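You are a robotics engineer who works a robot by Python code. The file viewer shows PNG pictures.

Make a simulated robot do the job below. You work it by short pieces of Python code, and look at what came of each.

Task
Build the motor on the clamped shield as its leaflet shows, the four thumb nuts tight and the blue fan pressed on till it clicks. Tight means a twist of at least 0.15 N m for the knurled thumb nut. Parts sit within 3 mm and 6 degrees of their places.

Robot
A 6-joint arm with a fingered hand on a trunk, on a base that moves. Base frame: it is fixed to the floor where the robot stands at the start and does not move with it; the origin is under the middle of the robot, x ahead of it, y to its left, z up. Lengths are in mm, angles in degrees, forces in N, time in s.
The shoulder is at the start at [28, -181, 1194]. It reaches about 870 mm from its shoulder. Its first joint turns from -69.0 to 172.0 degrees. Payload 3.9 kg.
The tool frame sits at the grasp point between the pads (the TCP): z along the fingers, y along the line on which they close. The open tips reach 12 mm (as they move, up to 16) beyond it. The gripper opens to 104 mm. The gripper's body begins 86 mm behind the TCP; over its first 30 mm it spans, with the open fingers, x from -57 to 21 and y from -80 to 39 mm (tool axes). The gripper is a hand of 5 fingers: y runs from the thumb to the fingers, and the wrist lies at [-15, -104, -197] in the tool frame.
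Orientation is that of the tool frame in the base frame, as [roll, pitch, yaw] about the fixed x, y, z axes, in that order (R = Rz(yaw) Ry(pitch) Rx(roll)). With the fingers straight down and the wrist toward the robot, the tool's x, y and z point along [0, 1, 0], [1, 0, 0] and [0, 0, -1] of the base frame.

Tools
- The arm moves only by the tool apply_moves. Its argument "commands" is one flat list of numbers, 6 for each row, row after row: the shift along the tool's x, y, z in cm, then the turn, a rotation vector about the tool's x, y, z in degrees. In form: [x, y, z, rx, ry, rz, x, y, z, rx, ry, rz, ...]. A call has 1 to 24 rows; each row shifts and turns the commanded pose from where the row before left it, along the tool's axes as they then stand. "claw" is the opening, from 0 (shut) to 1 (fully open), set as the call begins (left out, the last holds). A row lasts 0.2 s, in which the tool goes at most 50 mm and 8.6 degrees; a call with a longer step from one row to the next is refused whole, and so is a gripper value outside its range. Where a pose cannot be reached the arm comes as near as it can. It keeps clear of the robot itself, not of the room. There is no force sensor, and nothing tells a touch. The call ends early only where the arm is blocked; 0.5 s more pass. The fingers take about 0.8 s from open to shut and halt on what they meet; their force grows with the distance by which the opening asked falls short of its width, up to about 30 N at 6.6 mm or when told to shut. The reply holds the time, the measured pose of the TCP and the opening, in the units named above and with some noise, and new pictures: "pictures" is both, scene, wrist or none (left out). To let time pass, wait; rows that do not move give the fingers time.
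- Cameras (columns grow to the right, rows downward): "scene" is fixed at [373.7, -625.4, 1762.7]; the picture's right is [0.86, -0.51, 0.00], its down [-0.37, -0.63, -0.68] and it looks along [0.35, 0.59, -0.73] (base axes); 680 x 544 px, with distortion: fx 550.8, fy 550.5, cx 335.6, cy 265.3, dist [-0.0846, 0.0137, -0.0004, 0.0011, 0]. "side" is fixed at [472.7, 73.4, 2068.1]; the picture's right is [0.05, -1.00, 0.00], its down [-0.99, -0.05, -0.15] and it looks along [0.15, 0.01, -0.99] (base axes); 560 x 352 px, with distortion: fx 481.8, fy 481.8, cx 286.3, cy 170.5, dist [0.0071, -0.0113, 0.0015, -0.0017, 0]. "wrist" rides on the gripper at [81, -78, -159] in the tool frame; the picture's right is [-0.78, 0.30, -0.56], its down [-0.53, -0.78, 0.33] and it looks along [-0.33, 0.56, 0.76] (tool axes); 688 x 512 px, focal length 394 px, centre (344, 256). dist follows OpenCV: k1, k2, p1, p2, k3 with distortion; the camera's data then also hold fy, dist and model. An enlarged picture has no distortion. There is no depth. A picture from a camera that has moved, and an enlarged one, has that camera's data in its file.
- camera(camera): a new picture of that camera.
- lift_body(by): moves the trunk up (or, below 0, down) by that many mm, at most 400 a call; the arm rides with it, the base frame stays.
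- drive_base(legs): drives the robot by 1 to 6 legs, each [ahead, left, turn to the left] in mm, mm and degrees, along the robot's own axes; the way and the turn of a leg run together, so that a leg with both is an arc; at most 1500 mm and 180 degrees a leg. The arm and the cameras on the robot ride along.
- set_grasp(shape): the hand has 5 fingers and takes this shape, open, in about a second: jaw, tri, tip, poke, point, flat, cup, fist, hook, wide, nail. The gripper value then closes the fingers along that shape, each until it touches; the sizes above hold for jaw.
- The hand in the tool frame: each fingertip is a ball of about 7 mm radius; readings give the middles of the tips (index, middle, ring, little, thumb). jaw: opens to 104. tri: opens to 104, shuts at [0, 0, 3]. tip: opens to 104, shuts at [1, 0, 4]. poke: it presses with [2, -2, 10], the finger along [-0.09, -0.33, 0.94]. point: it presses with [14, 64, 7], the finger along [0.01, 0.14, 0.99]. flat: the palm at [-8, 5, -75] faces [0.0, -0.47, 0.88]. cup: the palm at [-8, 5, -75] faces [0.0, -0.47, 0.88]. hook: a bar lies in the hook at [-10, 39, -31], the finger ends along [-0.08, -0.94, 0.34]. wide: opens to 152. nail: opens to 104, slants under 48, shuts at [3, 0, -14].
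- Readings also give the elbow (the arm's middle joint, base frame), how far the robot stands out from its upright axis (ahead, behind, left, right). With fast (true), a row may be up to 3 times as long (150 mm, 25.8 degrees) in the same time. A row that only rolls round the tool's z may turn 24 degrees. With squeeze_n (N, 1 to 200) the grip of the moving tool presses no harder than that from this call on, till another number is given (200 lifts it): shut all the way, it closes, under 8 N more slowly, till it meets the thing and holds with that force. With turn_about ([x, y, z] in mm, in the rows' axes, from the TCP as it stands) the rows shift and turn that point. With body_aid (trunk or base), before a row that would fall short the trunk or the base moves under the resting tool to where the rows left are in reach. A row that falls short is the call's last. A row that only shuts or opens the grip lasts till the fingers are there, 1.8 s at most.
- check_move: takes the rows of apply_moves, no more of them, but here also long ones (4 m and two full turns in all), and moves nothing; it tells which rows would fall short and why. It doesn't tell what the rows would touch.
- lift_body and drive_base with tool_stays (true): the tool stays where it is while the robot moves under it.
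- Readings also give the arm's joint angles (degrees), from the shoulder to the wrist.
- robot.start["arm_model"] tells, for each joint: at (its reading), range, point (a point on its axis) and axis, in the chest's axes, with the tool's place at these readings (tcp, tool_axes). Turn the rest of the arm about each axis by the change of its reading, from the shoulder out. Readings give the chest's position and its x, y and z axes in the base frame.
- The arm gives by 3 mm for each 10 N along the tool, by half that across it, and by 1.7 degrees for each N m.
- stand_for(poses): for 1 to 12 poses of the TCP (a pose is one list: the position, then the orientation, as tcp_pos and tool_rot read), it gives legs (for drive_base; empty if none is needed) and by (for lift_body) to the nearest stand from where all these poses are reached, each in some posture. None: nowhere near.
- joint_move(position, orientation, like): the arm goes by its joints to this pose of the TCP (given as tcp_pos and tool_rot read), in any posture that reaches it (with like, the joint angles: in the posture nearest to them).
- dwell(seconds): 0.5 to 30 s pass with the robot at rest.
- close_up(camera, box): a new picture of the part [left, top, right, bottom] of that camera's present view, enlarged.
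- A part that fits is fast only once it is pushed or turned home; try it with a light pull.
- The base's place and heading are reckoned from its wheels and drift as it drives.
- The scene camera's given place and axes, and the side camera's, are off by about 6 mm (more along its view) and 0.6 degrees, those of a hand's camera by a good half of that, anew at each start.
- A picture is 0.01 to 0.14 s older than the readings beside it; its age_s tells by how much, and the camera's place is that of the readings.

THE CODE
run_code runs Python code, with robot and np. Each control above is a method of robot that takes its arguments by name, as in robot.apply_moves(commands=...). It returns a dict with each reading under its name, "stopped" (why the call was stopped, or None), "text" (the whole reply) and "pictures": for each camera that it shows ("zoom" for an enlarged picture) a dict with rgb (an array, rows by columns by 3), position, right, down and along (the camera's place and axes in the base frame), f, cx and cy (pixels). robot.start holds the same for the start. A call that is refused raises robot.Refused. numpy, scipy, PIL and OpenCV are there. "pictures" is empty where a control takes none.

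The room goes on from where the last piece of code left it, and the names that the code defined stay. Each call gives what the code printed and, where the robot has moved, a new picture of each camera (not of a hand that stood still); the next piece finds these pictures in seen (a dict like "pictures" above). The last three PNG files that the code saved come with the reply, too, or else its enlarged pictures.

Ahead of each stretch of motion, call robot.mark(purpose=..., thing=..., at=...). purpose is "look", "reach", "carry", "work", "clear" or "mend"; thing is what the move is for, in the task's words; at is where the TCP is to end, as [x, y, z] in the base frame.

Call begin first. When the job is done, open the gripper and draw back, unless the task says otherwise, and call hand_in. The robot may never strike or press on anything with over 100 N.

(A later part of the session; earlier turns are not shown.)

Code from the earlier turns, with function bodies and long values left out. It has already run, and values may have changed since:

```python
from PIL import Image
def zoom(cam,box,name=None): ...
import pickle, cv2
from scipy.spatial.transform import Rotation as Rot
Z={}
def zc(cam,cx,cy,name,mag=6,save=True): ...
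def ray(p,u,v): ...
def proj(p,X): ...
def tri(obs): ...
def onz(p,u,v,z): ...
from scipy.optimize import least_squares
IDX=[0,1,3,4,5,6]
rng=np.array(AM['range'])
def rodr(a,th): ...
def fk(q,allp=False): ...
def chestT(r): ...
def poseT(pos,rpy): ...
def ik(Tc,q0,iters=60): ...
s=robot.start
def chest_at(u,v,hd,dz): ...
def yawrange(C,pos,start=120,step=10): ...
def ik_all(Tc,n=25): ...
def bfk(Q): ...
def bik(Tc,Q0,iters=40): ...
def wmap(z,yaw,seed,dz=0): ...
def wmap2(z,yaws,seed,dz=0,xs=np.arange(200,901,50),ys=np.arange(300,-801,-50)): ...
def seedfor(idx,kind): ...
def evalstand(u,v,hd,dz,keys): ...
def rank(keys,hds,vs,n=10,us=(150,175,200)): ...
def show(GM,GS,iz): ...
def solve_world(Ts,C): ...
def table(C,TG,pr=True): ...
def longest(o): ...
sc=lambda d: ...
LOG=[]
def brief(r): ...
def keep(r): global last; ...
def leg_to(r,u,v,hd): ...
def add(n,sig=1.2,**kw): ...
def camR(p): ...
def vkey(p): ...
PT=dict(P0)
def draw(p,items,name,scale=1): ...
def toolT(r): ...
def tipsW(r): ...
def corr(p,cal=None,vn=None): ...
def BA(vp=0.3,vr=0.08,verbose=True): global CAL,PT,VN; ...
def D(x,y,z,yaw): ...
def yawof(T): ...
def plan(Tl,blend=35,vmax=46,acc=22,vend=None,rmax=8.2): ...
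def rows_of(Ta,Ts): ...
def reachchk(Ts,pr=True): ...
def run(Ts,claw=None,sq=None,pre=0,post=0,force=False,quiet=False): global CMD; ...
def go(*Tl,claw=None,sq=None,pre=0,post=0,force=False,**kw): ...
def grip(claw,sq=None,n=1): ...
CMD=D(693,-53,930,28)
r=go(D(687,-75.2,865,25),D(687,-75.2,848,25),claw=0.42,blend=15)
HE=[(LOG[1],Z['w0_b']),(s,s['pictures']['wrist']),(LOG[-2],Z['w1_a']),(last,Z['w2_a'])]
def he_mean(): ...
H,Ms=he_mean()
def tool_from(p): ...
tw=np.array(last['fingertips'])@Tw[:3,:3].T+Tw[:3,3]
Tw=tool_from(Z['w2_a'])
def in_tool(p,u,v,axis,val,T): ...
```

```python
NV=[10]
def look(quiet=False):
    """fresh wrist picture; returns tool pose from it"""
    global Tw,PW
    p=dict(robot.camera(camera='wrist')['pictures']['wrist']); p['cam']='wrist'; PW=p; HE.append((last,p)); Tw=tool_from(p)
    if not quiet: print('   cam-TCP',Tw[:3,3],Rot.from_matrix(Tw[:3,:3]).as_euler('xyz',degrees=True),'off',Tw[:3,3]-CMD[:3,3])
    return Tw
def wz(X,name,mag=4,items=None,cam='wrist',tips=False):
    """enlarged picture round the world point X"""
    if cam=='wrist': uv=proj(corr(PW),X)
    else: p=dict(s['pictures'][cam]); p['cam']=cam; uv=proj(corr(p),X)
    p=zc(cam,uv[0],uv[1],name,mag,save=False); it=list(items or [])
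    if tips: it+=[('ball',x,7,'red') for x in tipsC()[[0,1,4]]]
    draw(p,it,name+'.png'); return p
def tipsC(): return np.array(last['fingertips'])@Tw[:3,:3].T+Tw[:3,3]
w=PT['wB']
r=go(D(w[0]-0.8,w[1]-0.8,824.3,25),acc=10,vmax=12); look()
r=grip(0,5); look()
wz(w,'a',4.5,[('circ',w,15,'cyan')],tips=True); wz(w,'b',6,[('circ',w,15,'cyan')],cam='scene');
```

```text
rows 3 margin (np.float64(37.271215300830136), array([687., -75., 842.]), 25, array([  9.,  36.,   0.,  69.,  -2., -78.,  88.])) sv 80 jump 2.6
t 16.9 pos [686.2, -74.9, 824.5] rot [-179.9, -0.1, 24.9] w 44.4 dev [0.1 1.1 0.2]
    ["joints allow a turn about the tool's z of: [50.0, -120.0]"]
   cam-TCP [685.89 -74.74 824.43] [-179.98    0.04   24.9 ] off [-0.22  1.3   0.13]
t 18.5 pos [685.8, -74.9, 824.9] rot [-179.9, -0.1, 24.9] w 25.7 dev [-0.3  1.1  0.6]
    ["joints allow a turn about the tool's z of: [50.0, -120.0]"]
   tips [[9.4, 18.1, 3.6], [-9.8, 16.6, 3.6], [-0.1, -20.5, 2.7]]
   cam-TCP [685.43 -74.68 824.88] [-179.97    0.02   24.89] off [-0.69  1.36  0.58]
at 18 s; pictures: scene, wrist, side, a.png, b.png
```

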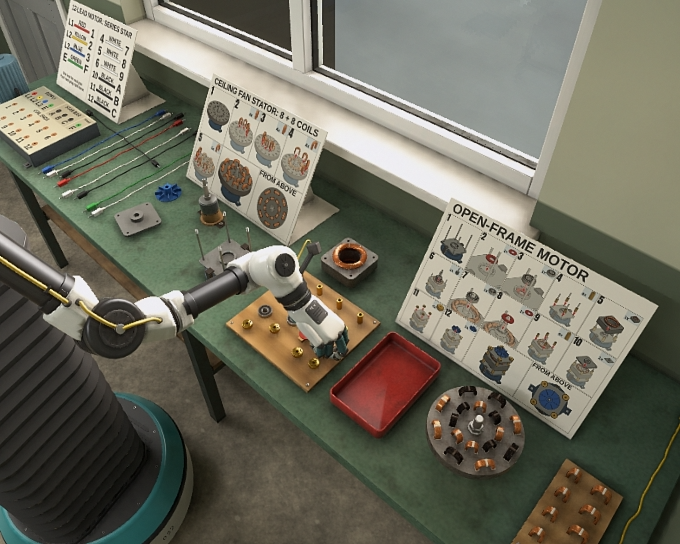

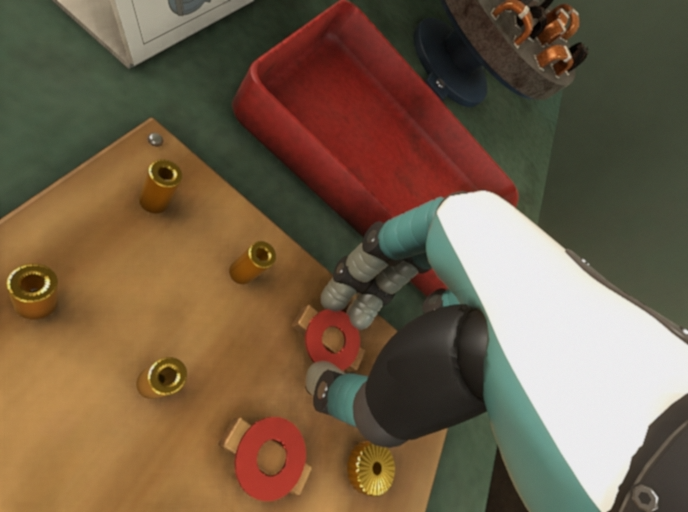

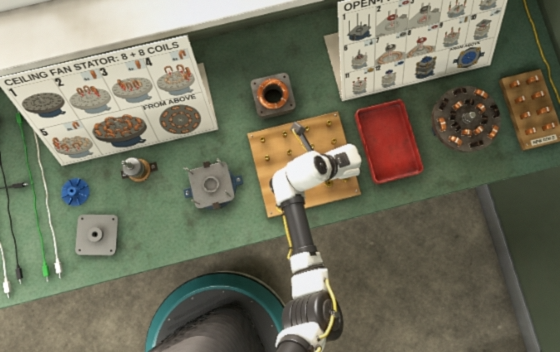

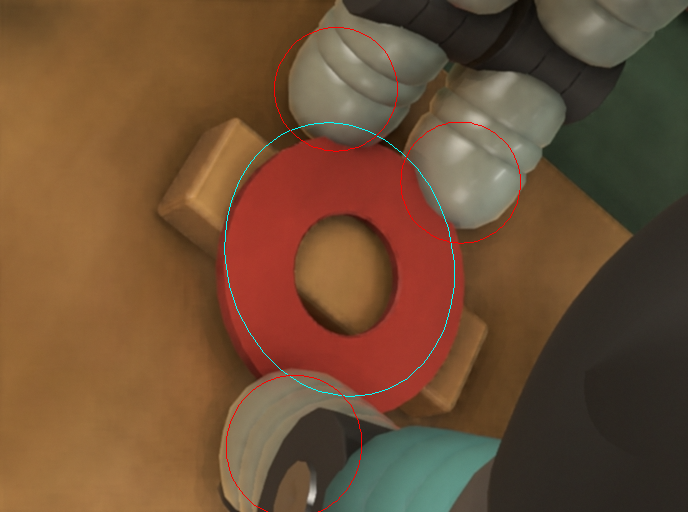

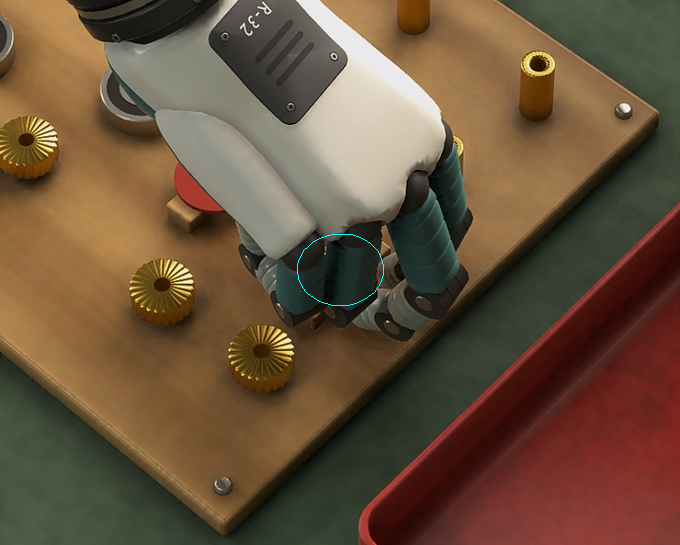

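```python
from scipy import ndimage as ndi
def basis(n):
    n=n/np.linalg.norm(n); a=np.cross(n,[0,1.,0]) if abs(n[1])<0.9 else np.cross(n,[1.,0,0]); a/=np.linalg.norm(a); return a,np.cross(n,a),n
def circ3(c,n,r,th=np.linspace(0,2*np.pi,121)):
    a,b,_=basis(np.array(n,float)); return np.array(c)+r*(np.outer(np.cos(th),a)+np.outer(np.sin(th),b))
def redmask(p):
    im=cv2.GaussianBlur(p['rgb'].astype(np.float32),(0,0),1.0); R_,G_,B_=im[...,0],im[...,1],im[...,2]
    return ((R_-G_)/(R_+G_+1)>0.36)&(G_<1.45*B_+8)
p=Z['a']; m=redmask(p); Image.fromarray((m*255).astype(np.uint8)).save('m.png')
Image.fromarray(p['rgb'][60:460,160:560]).resize((1000,1000),Image.BICUBIC).save('crop.png')
```

```text
at 18 s; pictures: m.png, crop.png
```

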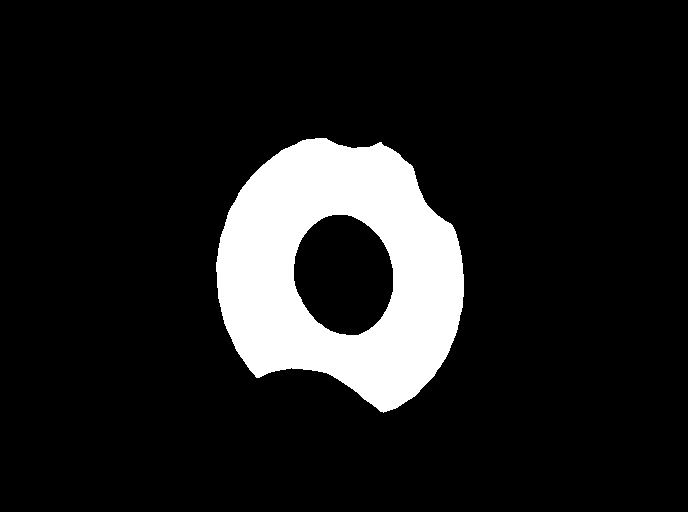

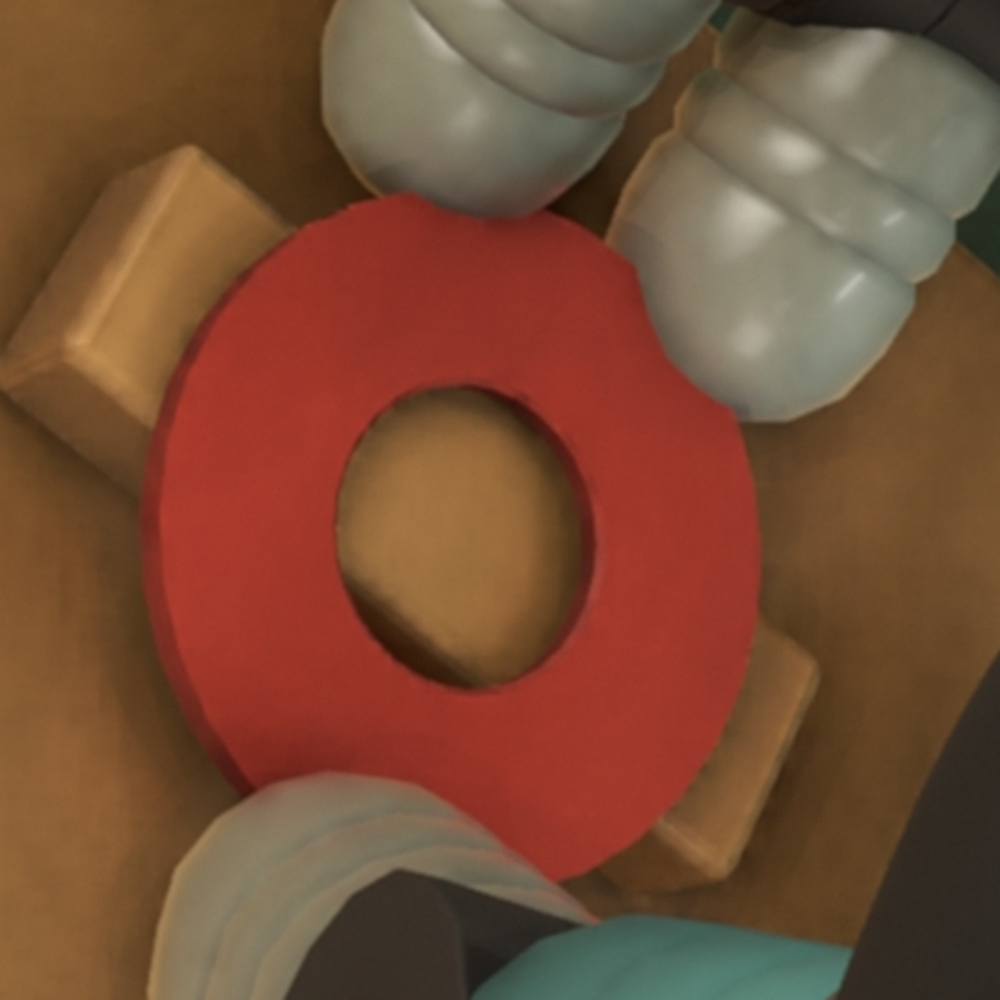

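```python
def rays(q,uv):
    d=np.array(q['along'])+np.outer((uv[:,0]-q['cx'])/q['f'],q['right'])+np.outer((uv[:,1]-q['cy'])/q['f'],q['down'])
    return np.array(q['position'],float),d/np.linalg.norm(d,axis=1,keepdims=True)
def segrad(q,uv,c,n,z0,z1):
    """min and max distance from the axis of each ray between heights z0,z1 along n from c"""
    a,b,n=basis(n); o,d=rays(q,uv); Rm=np.array([a,b,n]); o=Rm@(o-c); d=d@Rm.T
    A=o[:2]+d[:,:2]*((z0-o[2])/d[:,2])[:,None]; B=o[:2]+d[:,:2]*((z1-o[2])/d[:,2])[:,None]
    e=B-A; t=np.clip(-(A*e).sum(1)/np.maximum((e*e).sum(1),1e-12),0,1)
    return np.linalg.norm(A+e*t[:,None],axis=1),np.maximum(np.linalg.norm(A,axis=1),np.linalg.norm(B,axis=1))
def fit_washer(p,c0,rin=None,zfix=None,flat=False):
    q=corr(p); m=redmask(p); lab,n=ndi.label(m); uv0=proj(q,c0)
    dist=[np.hypot(*(np.array(ndi.center_of_mass(lab==i))[::-1]-uv0)) if (lab==i).sum()>500 else 1e9 for i in range(1,n+1)]
    m=lab==1+int(np.argmin(dist))
    big=cv2.resize(cv2.GaussianBlur(m.astype(np.float32),(0,0),1.0),None,fx=2,fy=2)>0.5
    cs,_=cv2.findContours(big.astype(np.uint8),cv2.RETR_LIST,cv2.CHAIN_APPROX_NONE); uv=(np.concatenate(cs)[:,0,:].astype(float)[::3]+0.5)/2
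    def f(x,sel=None):
        n=np.array([x[3],x[4],1.]); mn,mx=segrad(q,uv,x[:3],n,-2,0)
        r=np.where(mn>10,mn-15,mx-(x[5] if rin is None else rin))
        ex=[(x[5]-6.5)*0.01]
        if zfix is not None: ex.append((x[2]-zfix)*30)
        if flat: ex+=[x[3]*1000,x[4]*1000]
        return np.r_[r if sel is None else r[sel],ex]
    x=np.r_[c0,0,0,6.5]
    for sc in (1,0.3,0.1): x=least_squares(f,x,loss='cauchy',f_scale=sc).x
    r=f(x)[:len(uv)]; sel=np.abs(r)<0.2; x=least_squares(f,x,args=(sel,)).x
    n=np.array([x[3],x[4],1.]); n/=np.linalg.norm(n)
    print('washer top centre',x[:3],'tilt xy deg',np.degrees(x[3:5]),'rin',round(x[5],2),'rms',f(x,sel).std().round(3),'inl',sel.mean().round(2))
    return x[:3],n
print(fit_washer(Z['w2_a'],PT['wB']),PT['wB']); print(fit_washer(Z['w2_w'],PT['wA']),PT['wA'])
c,n=fit_washer(Z['a'],PT['wB']); print('in tool',Tw[:3,:3].T@(c-Tw[:3,3]),Tw[:3,:3].T@n)
```

```text
washer top centre [687.02 -74.84 821.58] tilt xy deg [0.26 0.01] rin 6.83 rms 0.075 inl 0.95
(array([687.02, -74.84, 821.58]), array([0., 0., 1.])) [686.92 -75.24 820.86]
washer top centre [670.29 -17.19 822.24] tilt xy deg [-0.46  0.19] rin 6.75 rms 0.059 inl 0.95
(array([670.29, -17.19, 822.24]), array([-0.01,  0.  ,  1.  ])) [669.92 -17.62 820.87]
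washer top centre [685.54 -73.42 822.5 ] tilt xy deg [-0.89  4.44] rin 6.77 rms 0.08 inl 0.73
in tool [ 0.63 -1.1   2.38] [ 0.02 -0.08 -1.  ]
at 18 s; pictures: none, as the robot has not moved
```

```python
SE=PT['seat']
robot.mark(purpose='carry',thing='red washer',at=[float(SE[0]),float(SE[1]),858])
x,y=CMD[:2,3]
r=go(D(x,y,900,25),D(650,110,975,75),D(SE[0],SE[1],962,106.5),blend=(50,80)); look()
wz(Tw[:3,3],'a',4.5); c,n=fit_washer(Z['a'],Tw[:3,3]-[0,0,3]); print('in tool',Tw[:3,:3].T@(c-Tw[:3,3]),Tw[:3,:3].T@n, last['fingertips'])
```

```text
rows 13 margin (np.float64(27.161520658289987), array([650., 106., 965.]), 73, array([  1.,  33.,   0., 112.,   4., -88.,  53.])) sv 65 jump 10.7
t 21.6 pos [611.7, 251.4, 961.8] rot [-179.9, -0.2, 106.4] w 0.2 dev [ 0.4 -0.2 -0.2]
    ["joints allow a turn about the tool's z of: [90.0, -100.0]"]
   cam-TCP [610.3  252.98 962.  ] [-179.92   -0.28  106.57] off [-1.03  1.34 -0.  ]
Traceback (most recent call last):
  File "code36", line 6, in <module>
    wz(Tw[:3,3],'a',4.5); c,n=fit_washer(Z['a'],Tw[:3,3]-[0,0,3]); print('in tool',Tw[:3,:3].T@(c-Tw[:3,3]),Tw[:3,:3].T@n, last['fingertips'])
                              ~~~~~~~~~~^^^^^^^^^^^^^^^^^^^^^^^^^
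  File "code35", line 14, in fit_washer
    m=lab==1+int(np.argmin(dist))
                 ~~~~~~~~~^^^^^^
ValueError: attempt to get argmin of an empty sequence
at 22 s; pictures: scene, wrist, side, a.png
```

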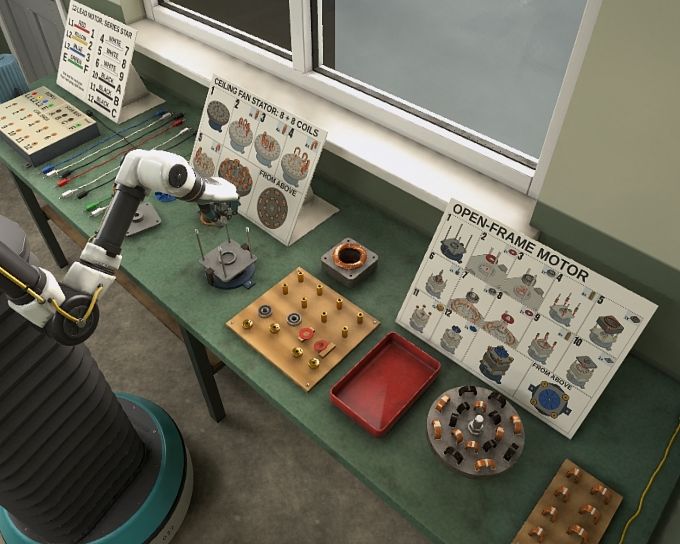

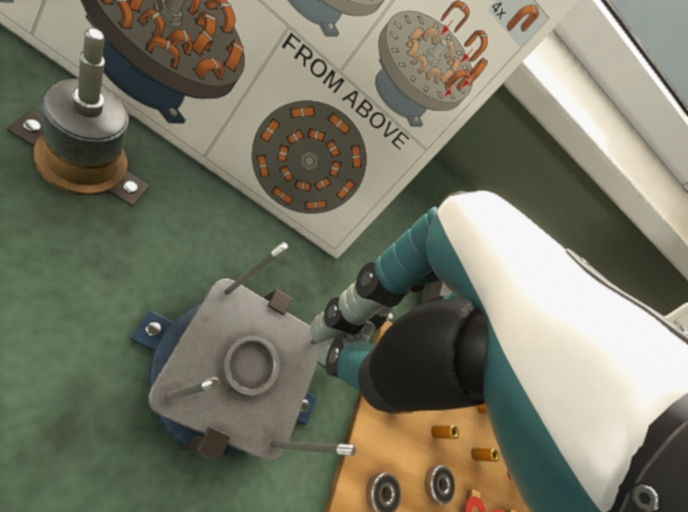

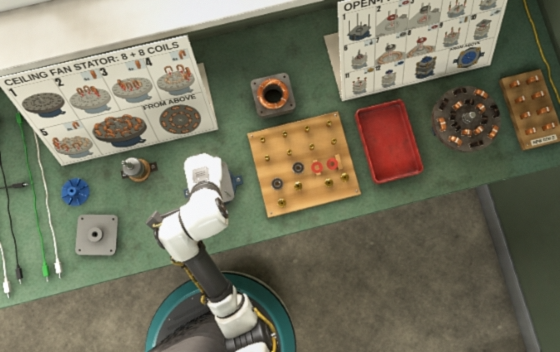

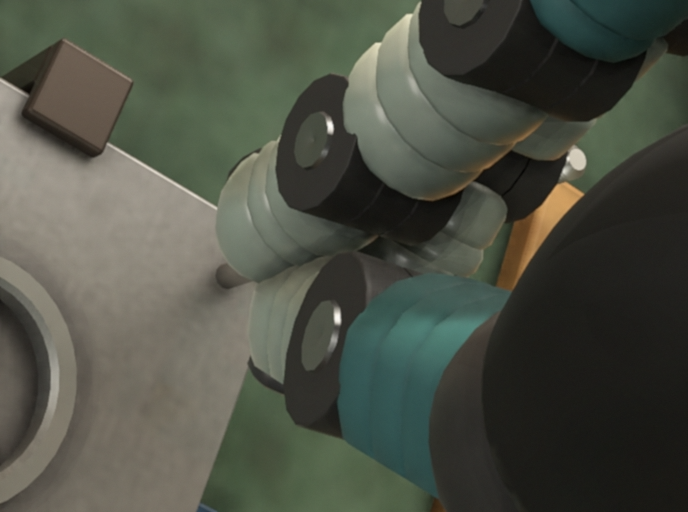

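```python
print(last['fingertips'])
zc('scene',322,345,'s_w',mag=6); zc('side',333,165,'d_w',mag=6); zc('wrist',250,365,'w3_seat',mag=3)
```

```text
[[7.8, 0.8, 3.0], [-8.1, 2.1, 3.7], [-25.5, -5.3, -63.8], [-37.5, -5.9, -68.9], [-1.0, -6.8, 3.1]]
at 25 s; pictures: s_w.png, d_w.png, w3_seat.png
```

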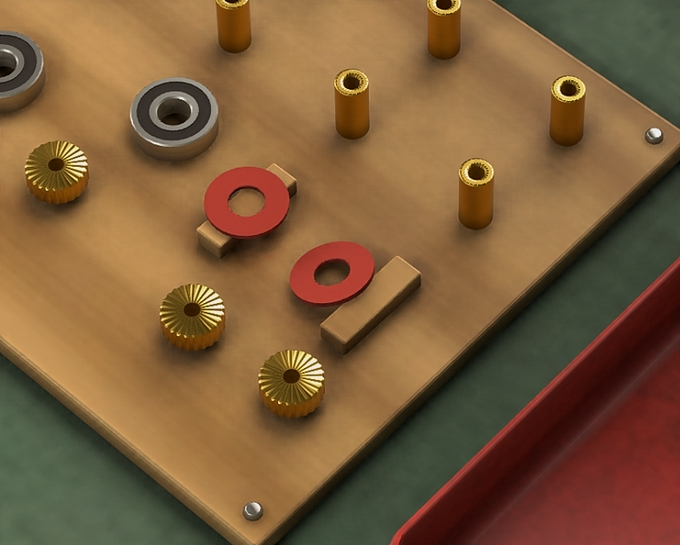

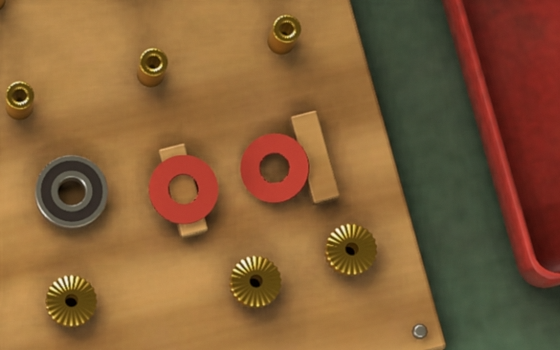

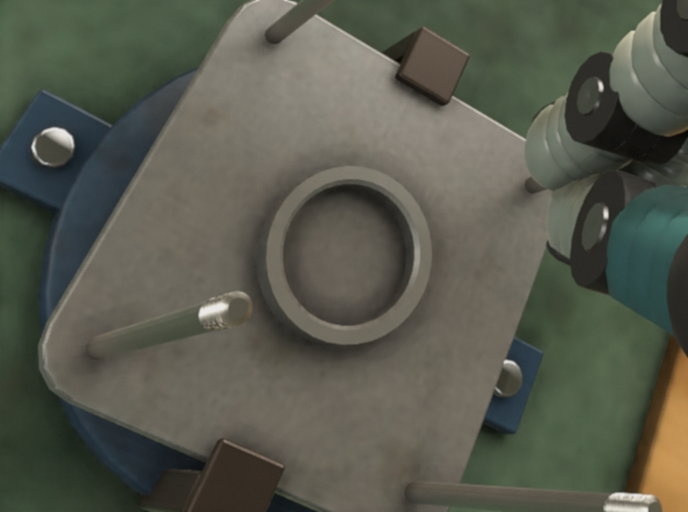

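```python
def roditems(r=2.5):
    it=[]
    for i in range(1,5):
        it+=[('circ',PT['rod%dt'%i],r,'red'),('circ',PT['rod%db'%i],r,'red')]
    return it
it=roditems()+[('circ',PT['seat'],16.5,'cyan'),('circ',PT['seat'],20.5,'cyan')]
wz(PT['seat'],'w3_s',6,it); wz(PT['rod4t']-[0,0,20],'w3_r4',6,it); wz(PT['rod1t']-[0,0,40],'w3_r1',6,it)
c,n=fit_washer(Z['s_w'],np.array([681,-57,817.])); c2,n2=fit_washer(Z['d_w'],np.array([681,-57,817.]))
print(tri([(corr(Z['s_w']),*proj(corr(Z['s_w']),c)),(corr(Z['d_w']),*proj(corr(Z['d_w']),c2))]))
```

```text
washer top centre [682.87 -55.18 812.97] tilt xy deg [-5.17 17.71] rin 6.78 rms 0.088 inl 0.8
washer top centre [680.69 -57.53 819.05] tilt xy deg [-11.51  22.07] rin 6.54 rms 0.098 inl 0.84
(array([681.21, -57.75, 817.19]), [0.20616297657833185, 0.2061629765783543])
at 27 s; pictures: w3_s.png, w3_r4.png, w3_r1.png
```

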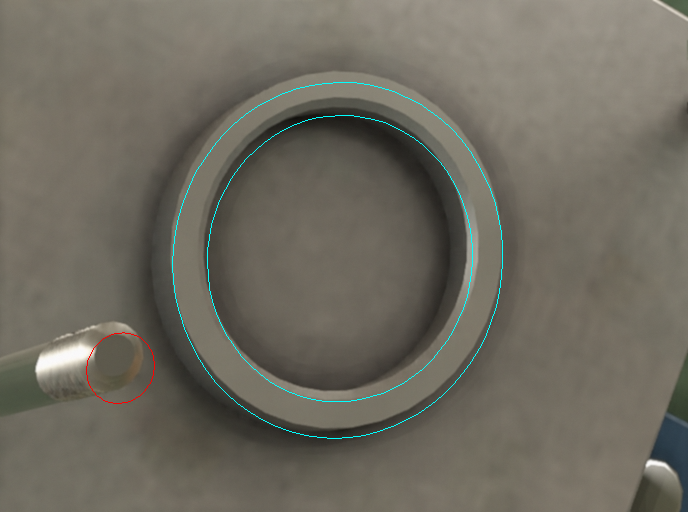

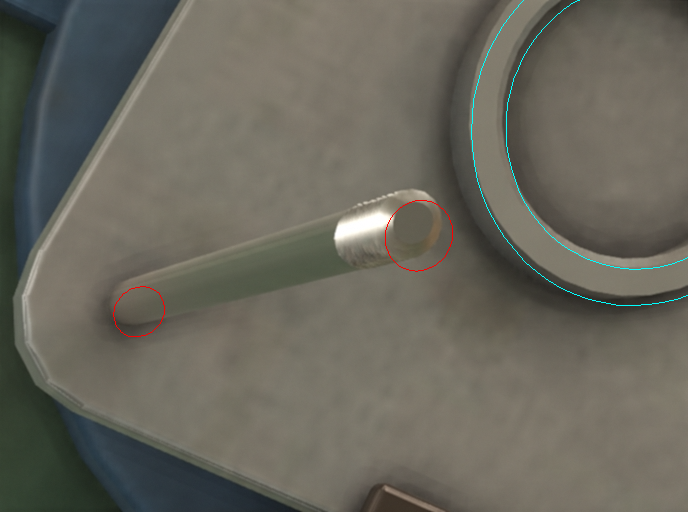

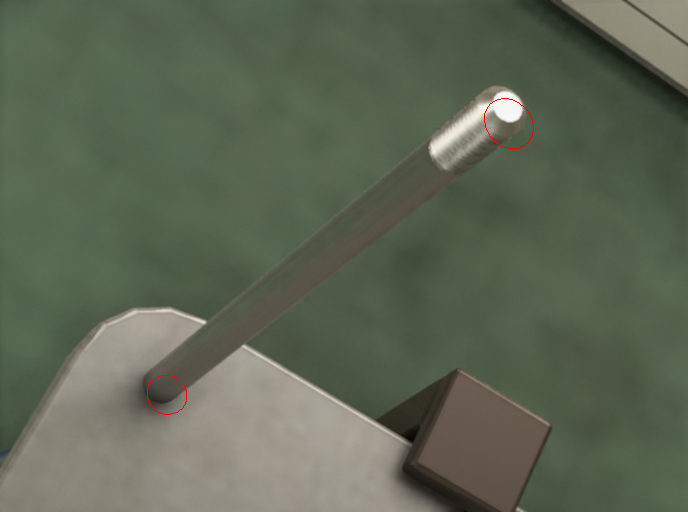

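```python
Z['w3_r2']=Z['a']
wz(PT['rod3t']-[0,0,40],'w3_r3',6); wz((PT['brA']+PT['sp6'])/2+[0,0,0],'w3_b',4); wz(PT['rotor']-[0,0,40],'w3_ro',3.2);
```

```text
at 30 s; pictures: w3_r3.png, w3_b.png, w3_ro.png
```

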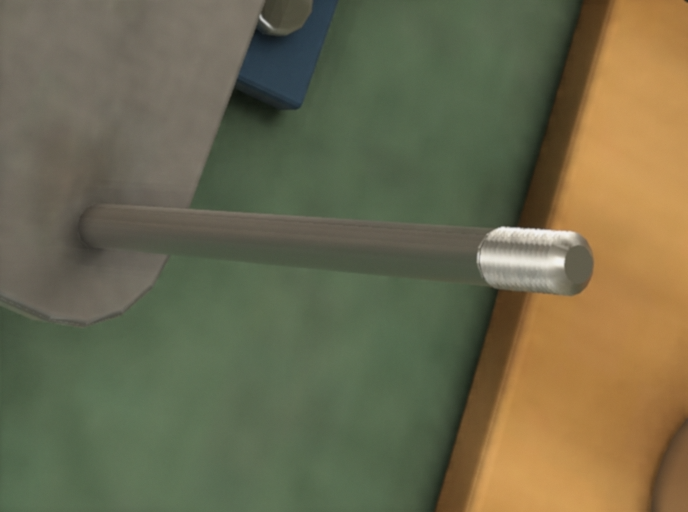

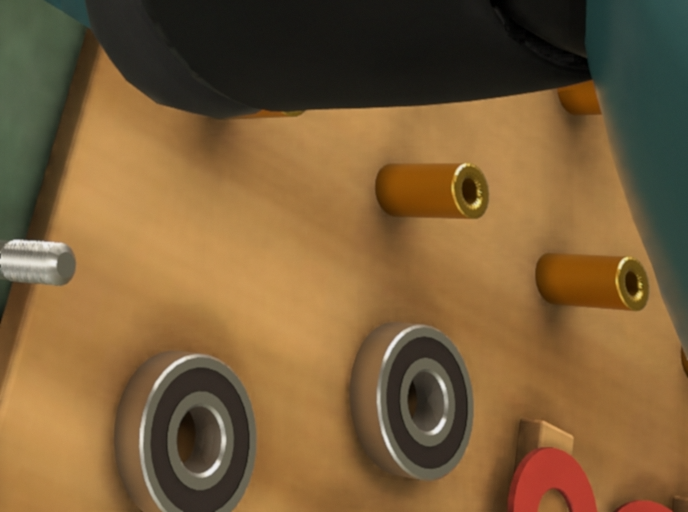

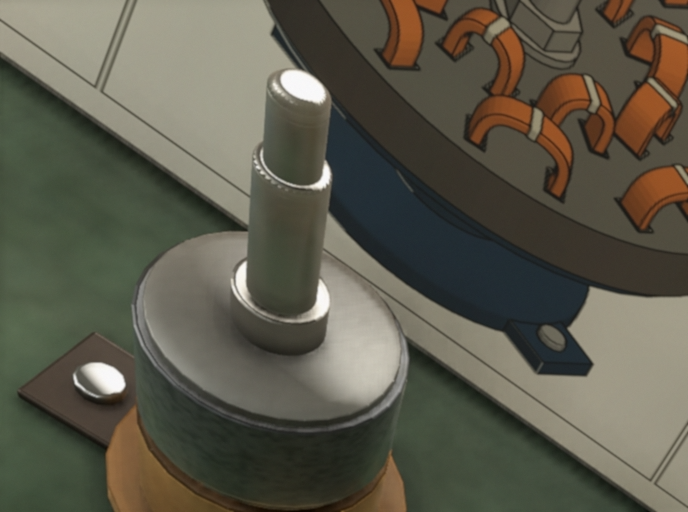

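```python
add('w3_s',1.5,seat=(338,250)); add('w3_r4',1.5,rod4t=(413,224)); add('w3_r4',3,rod4b=(137,301))
add('w3_r1',1.5,rod1t=(508,106)); add('w3_r1',3,rod1b=(162,384)); add('w3_r2',1.5,rod2t=(575,161)); add('w3_r2',3,rod2b=(229,277))
add('w3_r3',1.5,rod3t=(579,265)); add('w3_r3',3,rod3b=(97,227))
add('w3_b',1.3,sp6=(471,190),sp7=(633,283),brA=(201,440),brB=(428,402)); add('w3_ro',1.5,rotor=(302,86))
add('w2_s',1.5,sp4=(393,197)); add('w2_a',1.2,wB=(285,298)); add('w2_w',1.2,wA=(333,289))
# fingertip sightings, now with the tool pose taken from the picture's own camera data
def tipobs(n,r,i,u,v,sg,wn=None):
    T=tool_from(Z[wn or n]); return (n,T[:3,:3]@np.array(r['fingertips'][i])+T[:3,3],u,v,sg)
r1=[x for x in LOG if x['tcp_pos']==[692.7,-53.8,930.3]][0]; r2=[x for x in LOG if x['tcp_pos']==[687.1,-74.2,849.2]][0]
TOOLOBS=[tipobs('w1_f',r1,0,245,212,8),tipobs('w1_f',r1,1,365,318,8),tipobs('s1_h',r1,1,414,419,3,'w1_f'),tipobs('s1_h',r1,4,118,251,4,'w1_f'),
 tipobs('w2_f',r2,0,185,376,6),tipobs('w2_f',r2,1,308,456,6),tipobs('s2_h',r2,1,412,367,3,'w2_f')]
sd=BA(vp=0.15,vr=0.04)
for k in PT: print(k,PT[k],end=' | ')
H2,Ms=he_mean(); print(H2[:3,3],Ms[:,:3,3].std(0))
```

```text
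cost 26.328293417172905 365
scene [ 0.43 -1.9  -8.43  0.22  0.21  0.09] +- [3.98 3.62 3.56 0.13 0.21 0.22]
side [ 1.02  1.29  4.76 -0.03  0.14 -0.18] +- [4.07 4.05 1.42 0.16 0.16 0.29]
wrist [-0.26 -2.94 -0.72  0.14 -0.03 -0.23] +- [0.41 0.44 0.72 0.09 0.07 0.08]
odo [-4.52 -9.13 -0.63] +- [4.96 4.7  0.31]
view [ 0.02 -0.05  0.04 -0.02 -0.01 -0.01]
view [-0.01 -0.06 -0.06 -0.03  0.02 -0.02]
view [ 0.02  0.07  0.03  0.04 -0.02  0.02]
view [ 0.02  0.08 -0.01  0.03 -0.01 -0.01]
view [-0.03 -0.03  0.02 -0.01  0.02  0.02]
  tool w1_f [-5.23  0.97]
  tool w1_f [-0.21 -5.79]
  tool s1_h [ 1.63 -1.89]
  tool s1_h [ 1.42 -2.42]
  tool w2_f [-1.01 -5.19]
  tool w2_f [-1.09  0.28]
  tool s2_h [-1.16  1.24]
st1 [883.68 154.52 843.26] | st2 [905.29  77.51 843.26] | st3 [828.03  55.98 843.26] | st4 [806.63 132.94 843.26] | rod1t [637.81 301.98 939.3 ] | rod2t [660.37 225.34 939.29] | rod3t [583.63 202.52 939.3 ] | rod4t [560.9  279.22 939.29] | rod1b [637.8  301.98 841.69] | rod2b [660.38 225.34 841.69] | rod3b [583.64 202.54 841.69] | rod4b [560.91 279.22 841.7 ] | seat [610.49 252.27 846.75] | jigscrew [630.23 186.99 810.38] | brA [622.61  84.77 820.68] | brB [666.73  31.98 820.68] | nut1 [572.64  70.75 823.84] | nut2 [618.21  30.55 823.84] | nut3 [629.66 -49.33 823.84] | nut4 [645.43 -90.64 823.84] | wA [669.57 -16.67 820.5 ] | wB [686.52 -74.31 820.5 ] | sp1 [736.43 127.85 836.98] | sp2 [753.5   70.34 836.98] | sp3 [770.36  12.91 836.98] | sp4 [787.28 -44.81 836.98] | sp5 [688.53 113.74 836.98] | sp6 [705.35  56.47 836.98] | sp7 [722.37  -1.17 836.97] | sp8 [739.38 -58.91 836.97] | bs1 [546.91  98.21 812.33] | bs3 [813.75 -63.24 812.32] | fan [583.28 612.19 825.63] | rotor [646.49 451.01 930.54] | top [474.71 542.05 825.14] | th1 [513.86 582.86 813.54] | th2 [515.57 502.86 813.54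] | th3 [435.64 501.11 813.54] | th4 [433.96 581.21 813.54] | [  81.71  -78.81 -159.4 ] [0.71 0.42 0.56]
at 30 s; pictures: none, as the robot has not moved
```

```python
H[:3,3]=[81.4,-78.5,-159.4]; H[:3,:3]=H2[:3,:3]
c,n=fit_washer(Z['s_w'],np.array([681,-57,817.])); c2,n2=fit_washer(Z['d_w'],np.array([681,-57,817.]))
w,e=tri([(corr(Z['s_w']),*proj(corr(Z['s_w']),c)),(corr(Z['d_w']),*proj(corr(Z['d_w']),c2))]); print(w,e)
robot.mark(purpose='mend',thing='red washer',at=[float(w[0]),float(w[1]),815])
r=keep(robot.set_grasp(shape='nail')); print(r['fingertips'],r['gripper_width'])
r=go(D(640,150,972,106.5),D(w[0],w[1],900,106.5),D(w[0],w[1],850,106.5),claw=0.395,blend=(60,40)); print(r['fingertips']); look()
wz(Tw[:3,3]+[0,0,0],'a',2.6,tips=True); wz(Tw[:3,3],'b',6,cam='scene',tips=True);
```

```text
washer top centre [682.34 -54.48 813.08] tilt xy deg [-5.12 17.71] rin 6.78 rms 0.088 inl 0.8
washer top centre [680.3  -57.25 819.03] tilt xy deg [ -8.71 -10.59] rin 6.53 rms 0.097 inl 0.82
[680.61 -57.39 817.84] [0.10565576441301308, 0.10565576441292454]
[[1.2, 52.7, 3.9], [-9.1, -4.5, -47.0], [-25.5, -6.7, -57.6], [-35.9, -8.4, -63.0], [-0.7, -55.7, 2.8]] 95.2
rows 10 margin (np.float64(27.073152603051852), array([625., 203., 967.]), 106, array([  3.,  24.,   0., 117.,  13., -83.,  21.])) sv 28 jump 13.2
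t 33.9 pos [680.3, -57.0, 850.0] rot [-179.9, -0.3, 106.4] w 42.3 dev [-0.3  0.4  0. ]
    ["joints allow a turn about the tool's z of: [140.0, -60.0]"]
[[0.7, 27.6, -14.8], [-9.1, -4.5, -47.0], [-24.0, -7.1, -54.5], [-37.5, -7.6, -60.6], [1.6, -28.7, -15.4]]
   cam-TCP [679.72 -56.92 849.5 ] [-179.87   -0.37  106.47] off [-0.89  0.47 -0.5 ]
at 34 s; pictures: scene, wrist, side, a.png, b.png
```

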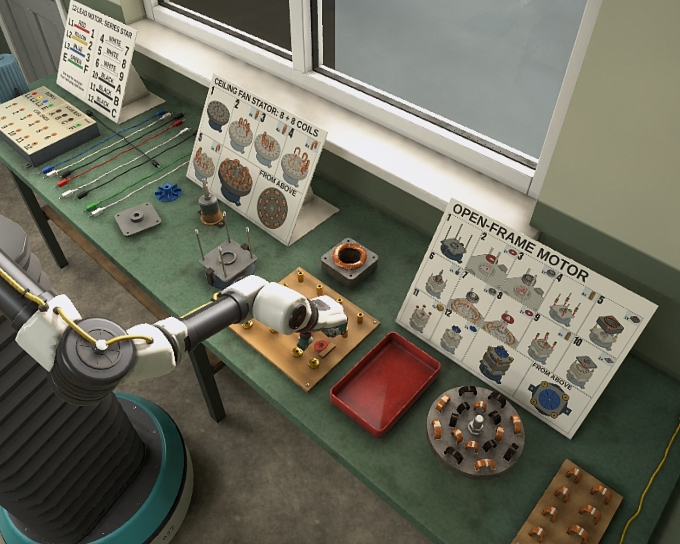

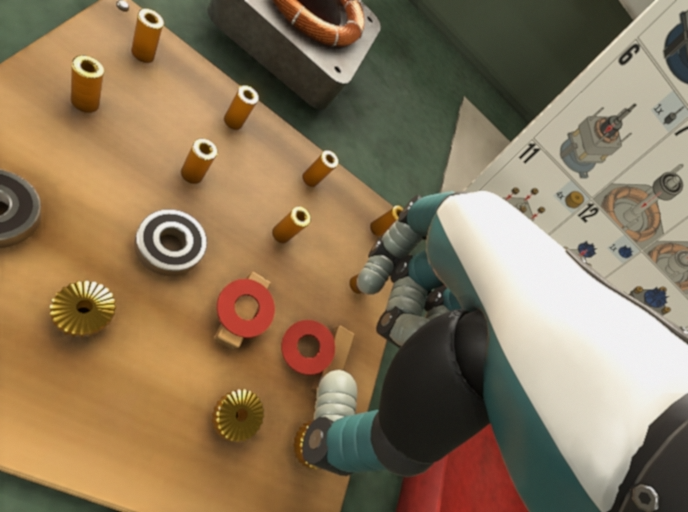

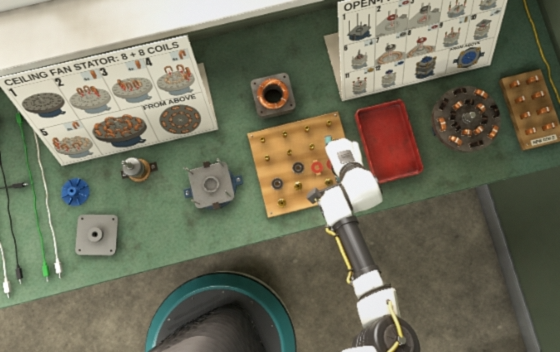

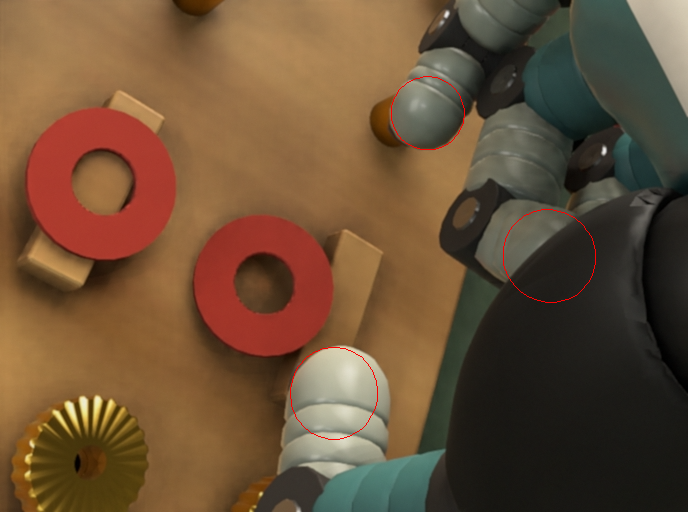

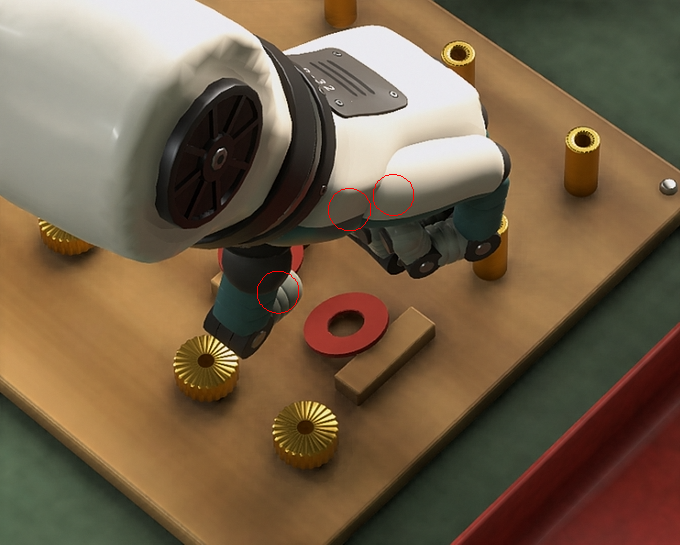

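```python
c,n=fit_washer(Z['a'],w); c2,n2=fit_washer(Z['b'],w)
w,e=tri([(corr(Z['a']),*proj(corr(Z['a']),c)),(corr(Z['b']),*proj(corr(Z['b']),c2))]); print(w,e)
zc('wrist',335,420,'w4_t',6); zc('wrist',395,265,'w4_f',6)
Image.fromarray(Z['b']['rgb'][200:420,160:520]).resize((1080,660),Image.BICUBIC).save('crop.png')
for x in (-2,-5,-8): print('thumb IP scene',in_tool(Z['b'],256,340,0,x,Tw))
for x in (10,13,16,19): print('thumb IP wrist',in_tool(PW,318,440,0,x,Tw))
```

```text
washer top centre [680.15 -57.5  817.73] tilt xy deg [-5.06 15.97] rin 6.68 rms 0.073 inl 0.88
washer top centre [682.2  -54.75 813.68] tilt xy deg [-4.86 17.45] rin 6.51 rms 0.094 inl 0.81
[680.44 -57.45 817.86] [0.32551234486512287, 0.325512344865008]
thumb IP scene [ -2.   -43.45  -6.77]
thumb IP scene [ -5.   -46.27 -12.72]
thumb IP scene [ -8.   -49.09 -18.67]
thumb IP wrist [ 10.   -52.41 -29.81]
thumb IP wrist [ 13.   -53.4  -35.16]
thumb IP wrist [ 16.   -54.39 -40.51]
thumb IP wrist [ 19.   -55.38 -45.87]
at 34 s; pictures: w4_t.png, w4_f.png, crop.png
```

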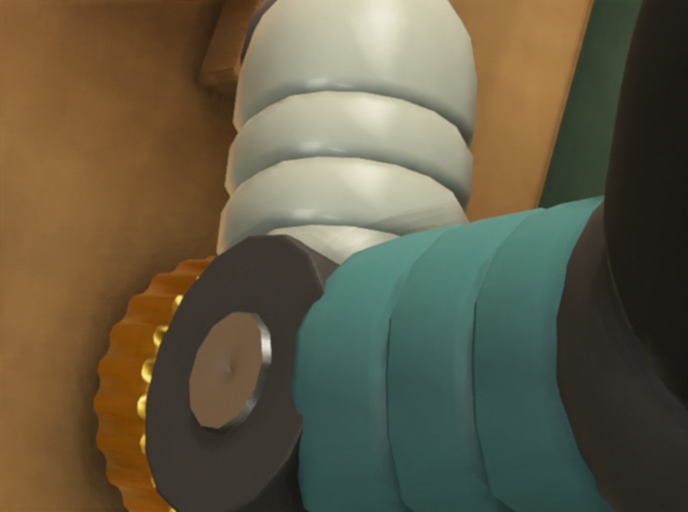

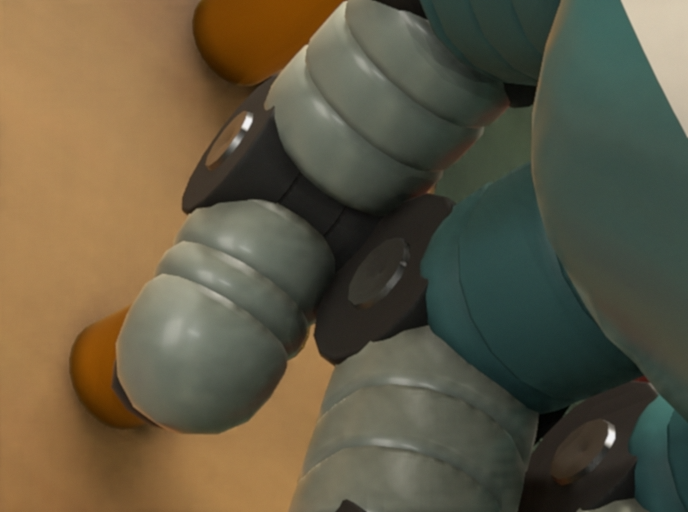

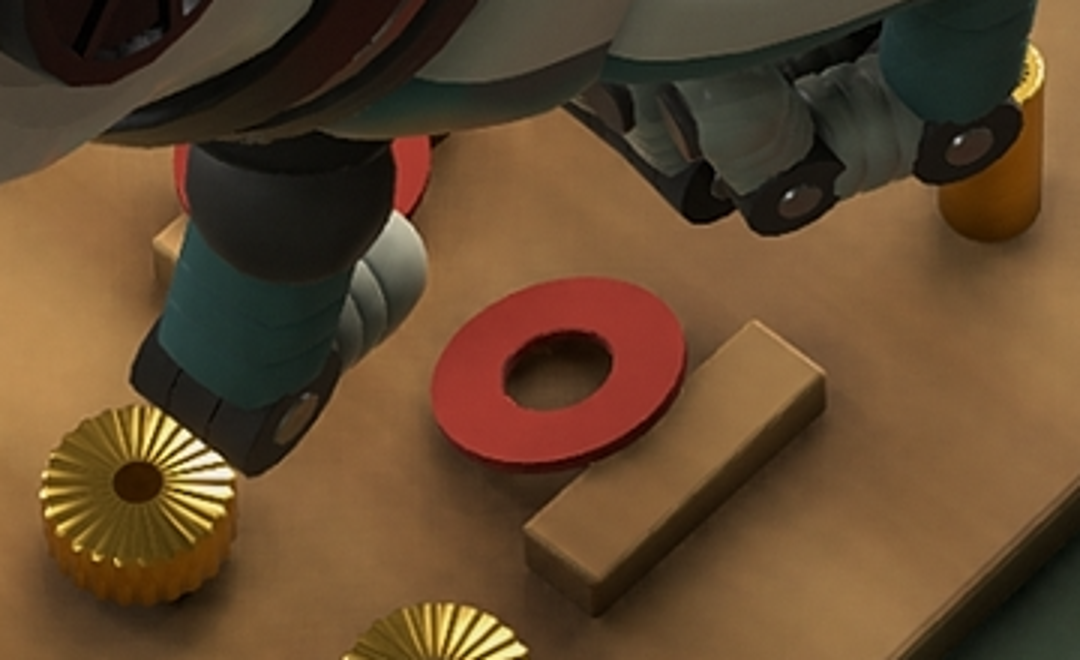

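```python
def at_tool(X,off,yaw):
    """pose whose tool point off lies at the world point X"""
    T=D(0,0,0,yaw); T[:3,3]=np.array(X)-T[:3,:3]@np.array(off,float); return T
OFF=Tw[:3,3]-CMD[:3,3]
Tt=at_tool([w[0]+0.1,w[1]-0.25,0],[1.2,-0.5,0],103.5); Tt[2,3]=806; Tt[:2,3]-=OFF[:2]
Tm=Tt.copy(); Tm[2,3]=825
r=go(Tm,Tt,acc=10,vmax=16,vend=5,blend=8,post=1); look(); print(r['fingertips'])
wz(w,'a',3.6,tips=True); wz(Tw[:3,3],'b',6,cam='scene',tips=True);
```

```text
rows 6 margin (np.float64(53.647605665680516), array([681., -58., 844.]), 106, array([-12.,  56.,   0.,  80.,  53., -35.,   7.])) sv 48 jump 3.0
t 35.3 pos [681.2, -59.9, 805.6] rot [179.8, -0.2, 103.7] w 42.3 dev [-1.  -0.7 -0.4]
    ["joints allow a turn about the tool's z of: [120.0, -40.0]"]
   cam-TCP [682.23 -57.79 804.17] [179.67  -0.27 103.67] off [ 0.03  1.43 -1.83]
[[0.7, 27.6, -14.8], [-9.1, -4.5, -47.0], [-24.0, -7.1, -54.5], [-37.5, -7.6, -60.6], [1.6, -28.7, -15.4]]
at 35 s; pictures: scene, wrist, side, a.png, b.png
```

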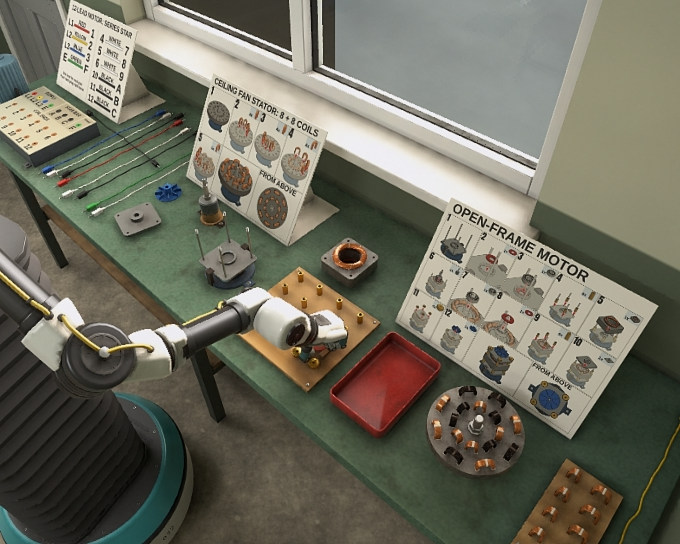

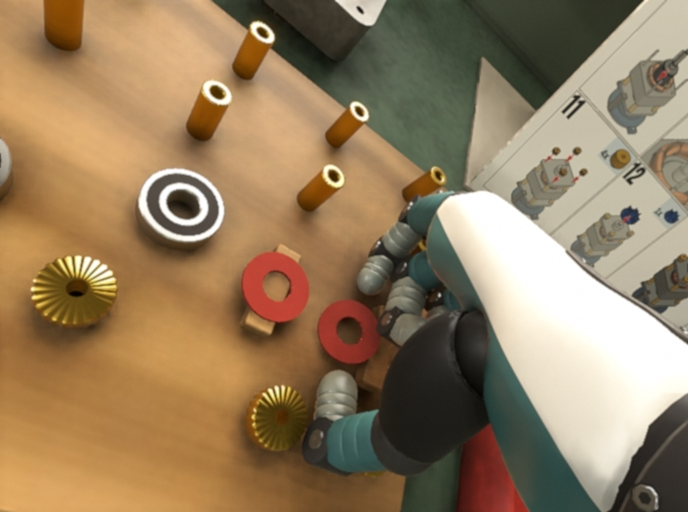

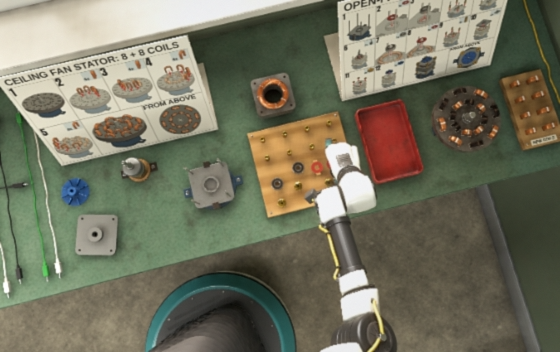

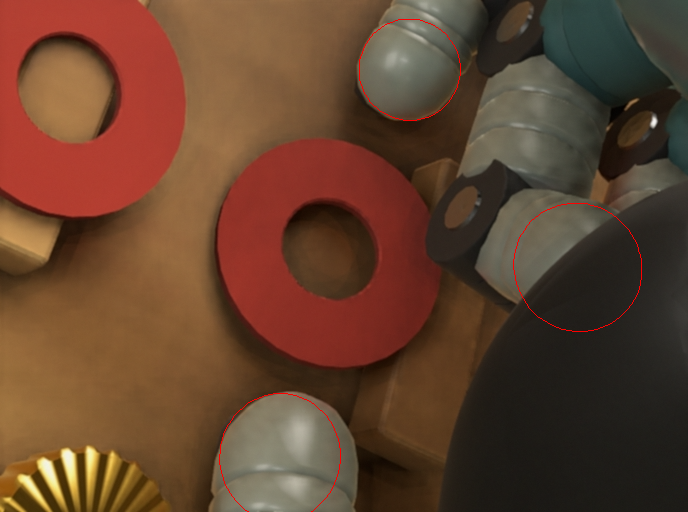

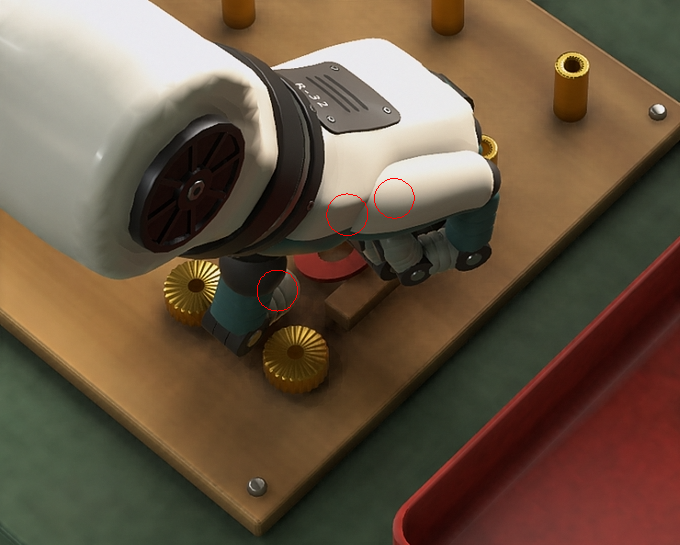

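```python
c,n=fit_washer(Z['a'],w); print('in tool',Tw[:3,:3].T@(c-Tw[:3,3]))
it=[('circ',PT[k],6,'cyan') for k in PT if k.startswith('sp')]+[('circ',PT[k],11,'cyan') for k in PT if k.startswith('nut')]+[('circ',PT[k],16,'cyan') for k in ('brA','brB')]+[('circ',PT['wA'],15,'cyan')]
wz((PT['wA']+PT['sp6']+PT['brB'])/3+[5,0,0],'c',2.2,it)
c,n=fit_washer(Z['c'],PT['wA'],zfix=PT['wA'][2],flat=True); print(c-PT['wA'])
print((chestT(last)@fk(last['joint angles']))[:3,3], last['tcp_pos'])
for r_,p_ in HE: print(np.array(r_['tcp_pos'])-tool_from(p_)[:3,3], r_['joint angles'])
```

```text
washer top centre [680.62 -55.94 817.02] tilt xy deg [-5.59 16.5 ] rin 6.6 rms 0.076 inl 0.83
in tool [  2.24  -1.05 -12.84]
washer top centre [669.03 -16.49 820.5 ] tilt xy deg [ 0. -0.] rin 6.81 rms 0.092 inl 0.62
[-0.54  0.18 -0.  ]
[678.1  -58.36 808.77] [681.2, -59.9, 805.6]
[0.05 0.05 0.13] [-14.6, 128.4, 0.0, 125.8, 72.9, -30.5, 64.8]
[ 0.07  0.78 -1.25] [-6.4, 123.3, 0.0, 128.9, 73.2, -36.5, 62.3]
[ 0.06 -1.16  0.06] [7.4, 41.8, 0.0, 86.0, 4.3, -92.1, 85.6]
[-1.19 -0.3   0.62] [8.0, 36.4, 0.0, 71.3, -1.1, -79.8, 88.4]
[ 0.32 -0.04  0.24] [9.0, 34.3, 0.0, 66.3, -3.4, -75.6, 88.8]
[ 0.38 -0.1   0.19] [8.9, 34.4, 0.0, 66.4, -3.3, -75.6, 88.9]
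[ 1.29 -1.55 -0.03] [7.5, 9.0, 0.0, 115.6, 0.8, -86.9, 14.0]
[ 0.58 -0.08  0.5 ] [-15.2, 58.1, 0.0, 82.9, 54.1, -34.4, 9.4]
[-1.03 -2.11  1.43] [-8.5, 49.5, 0.0, 74.3, 49.8, -34.3, 4.0]
at 35 s; pictures: c.png
```

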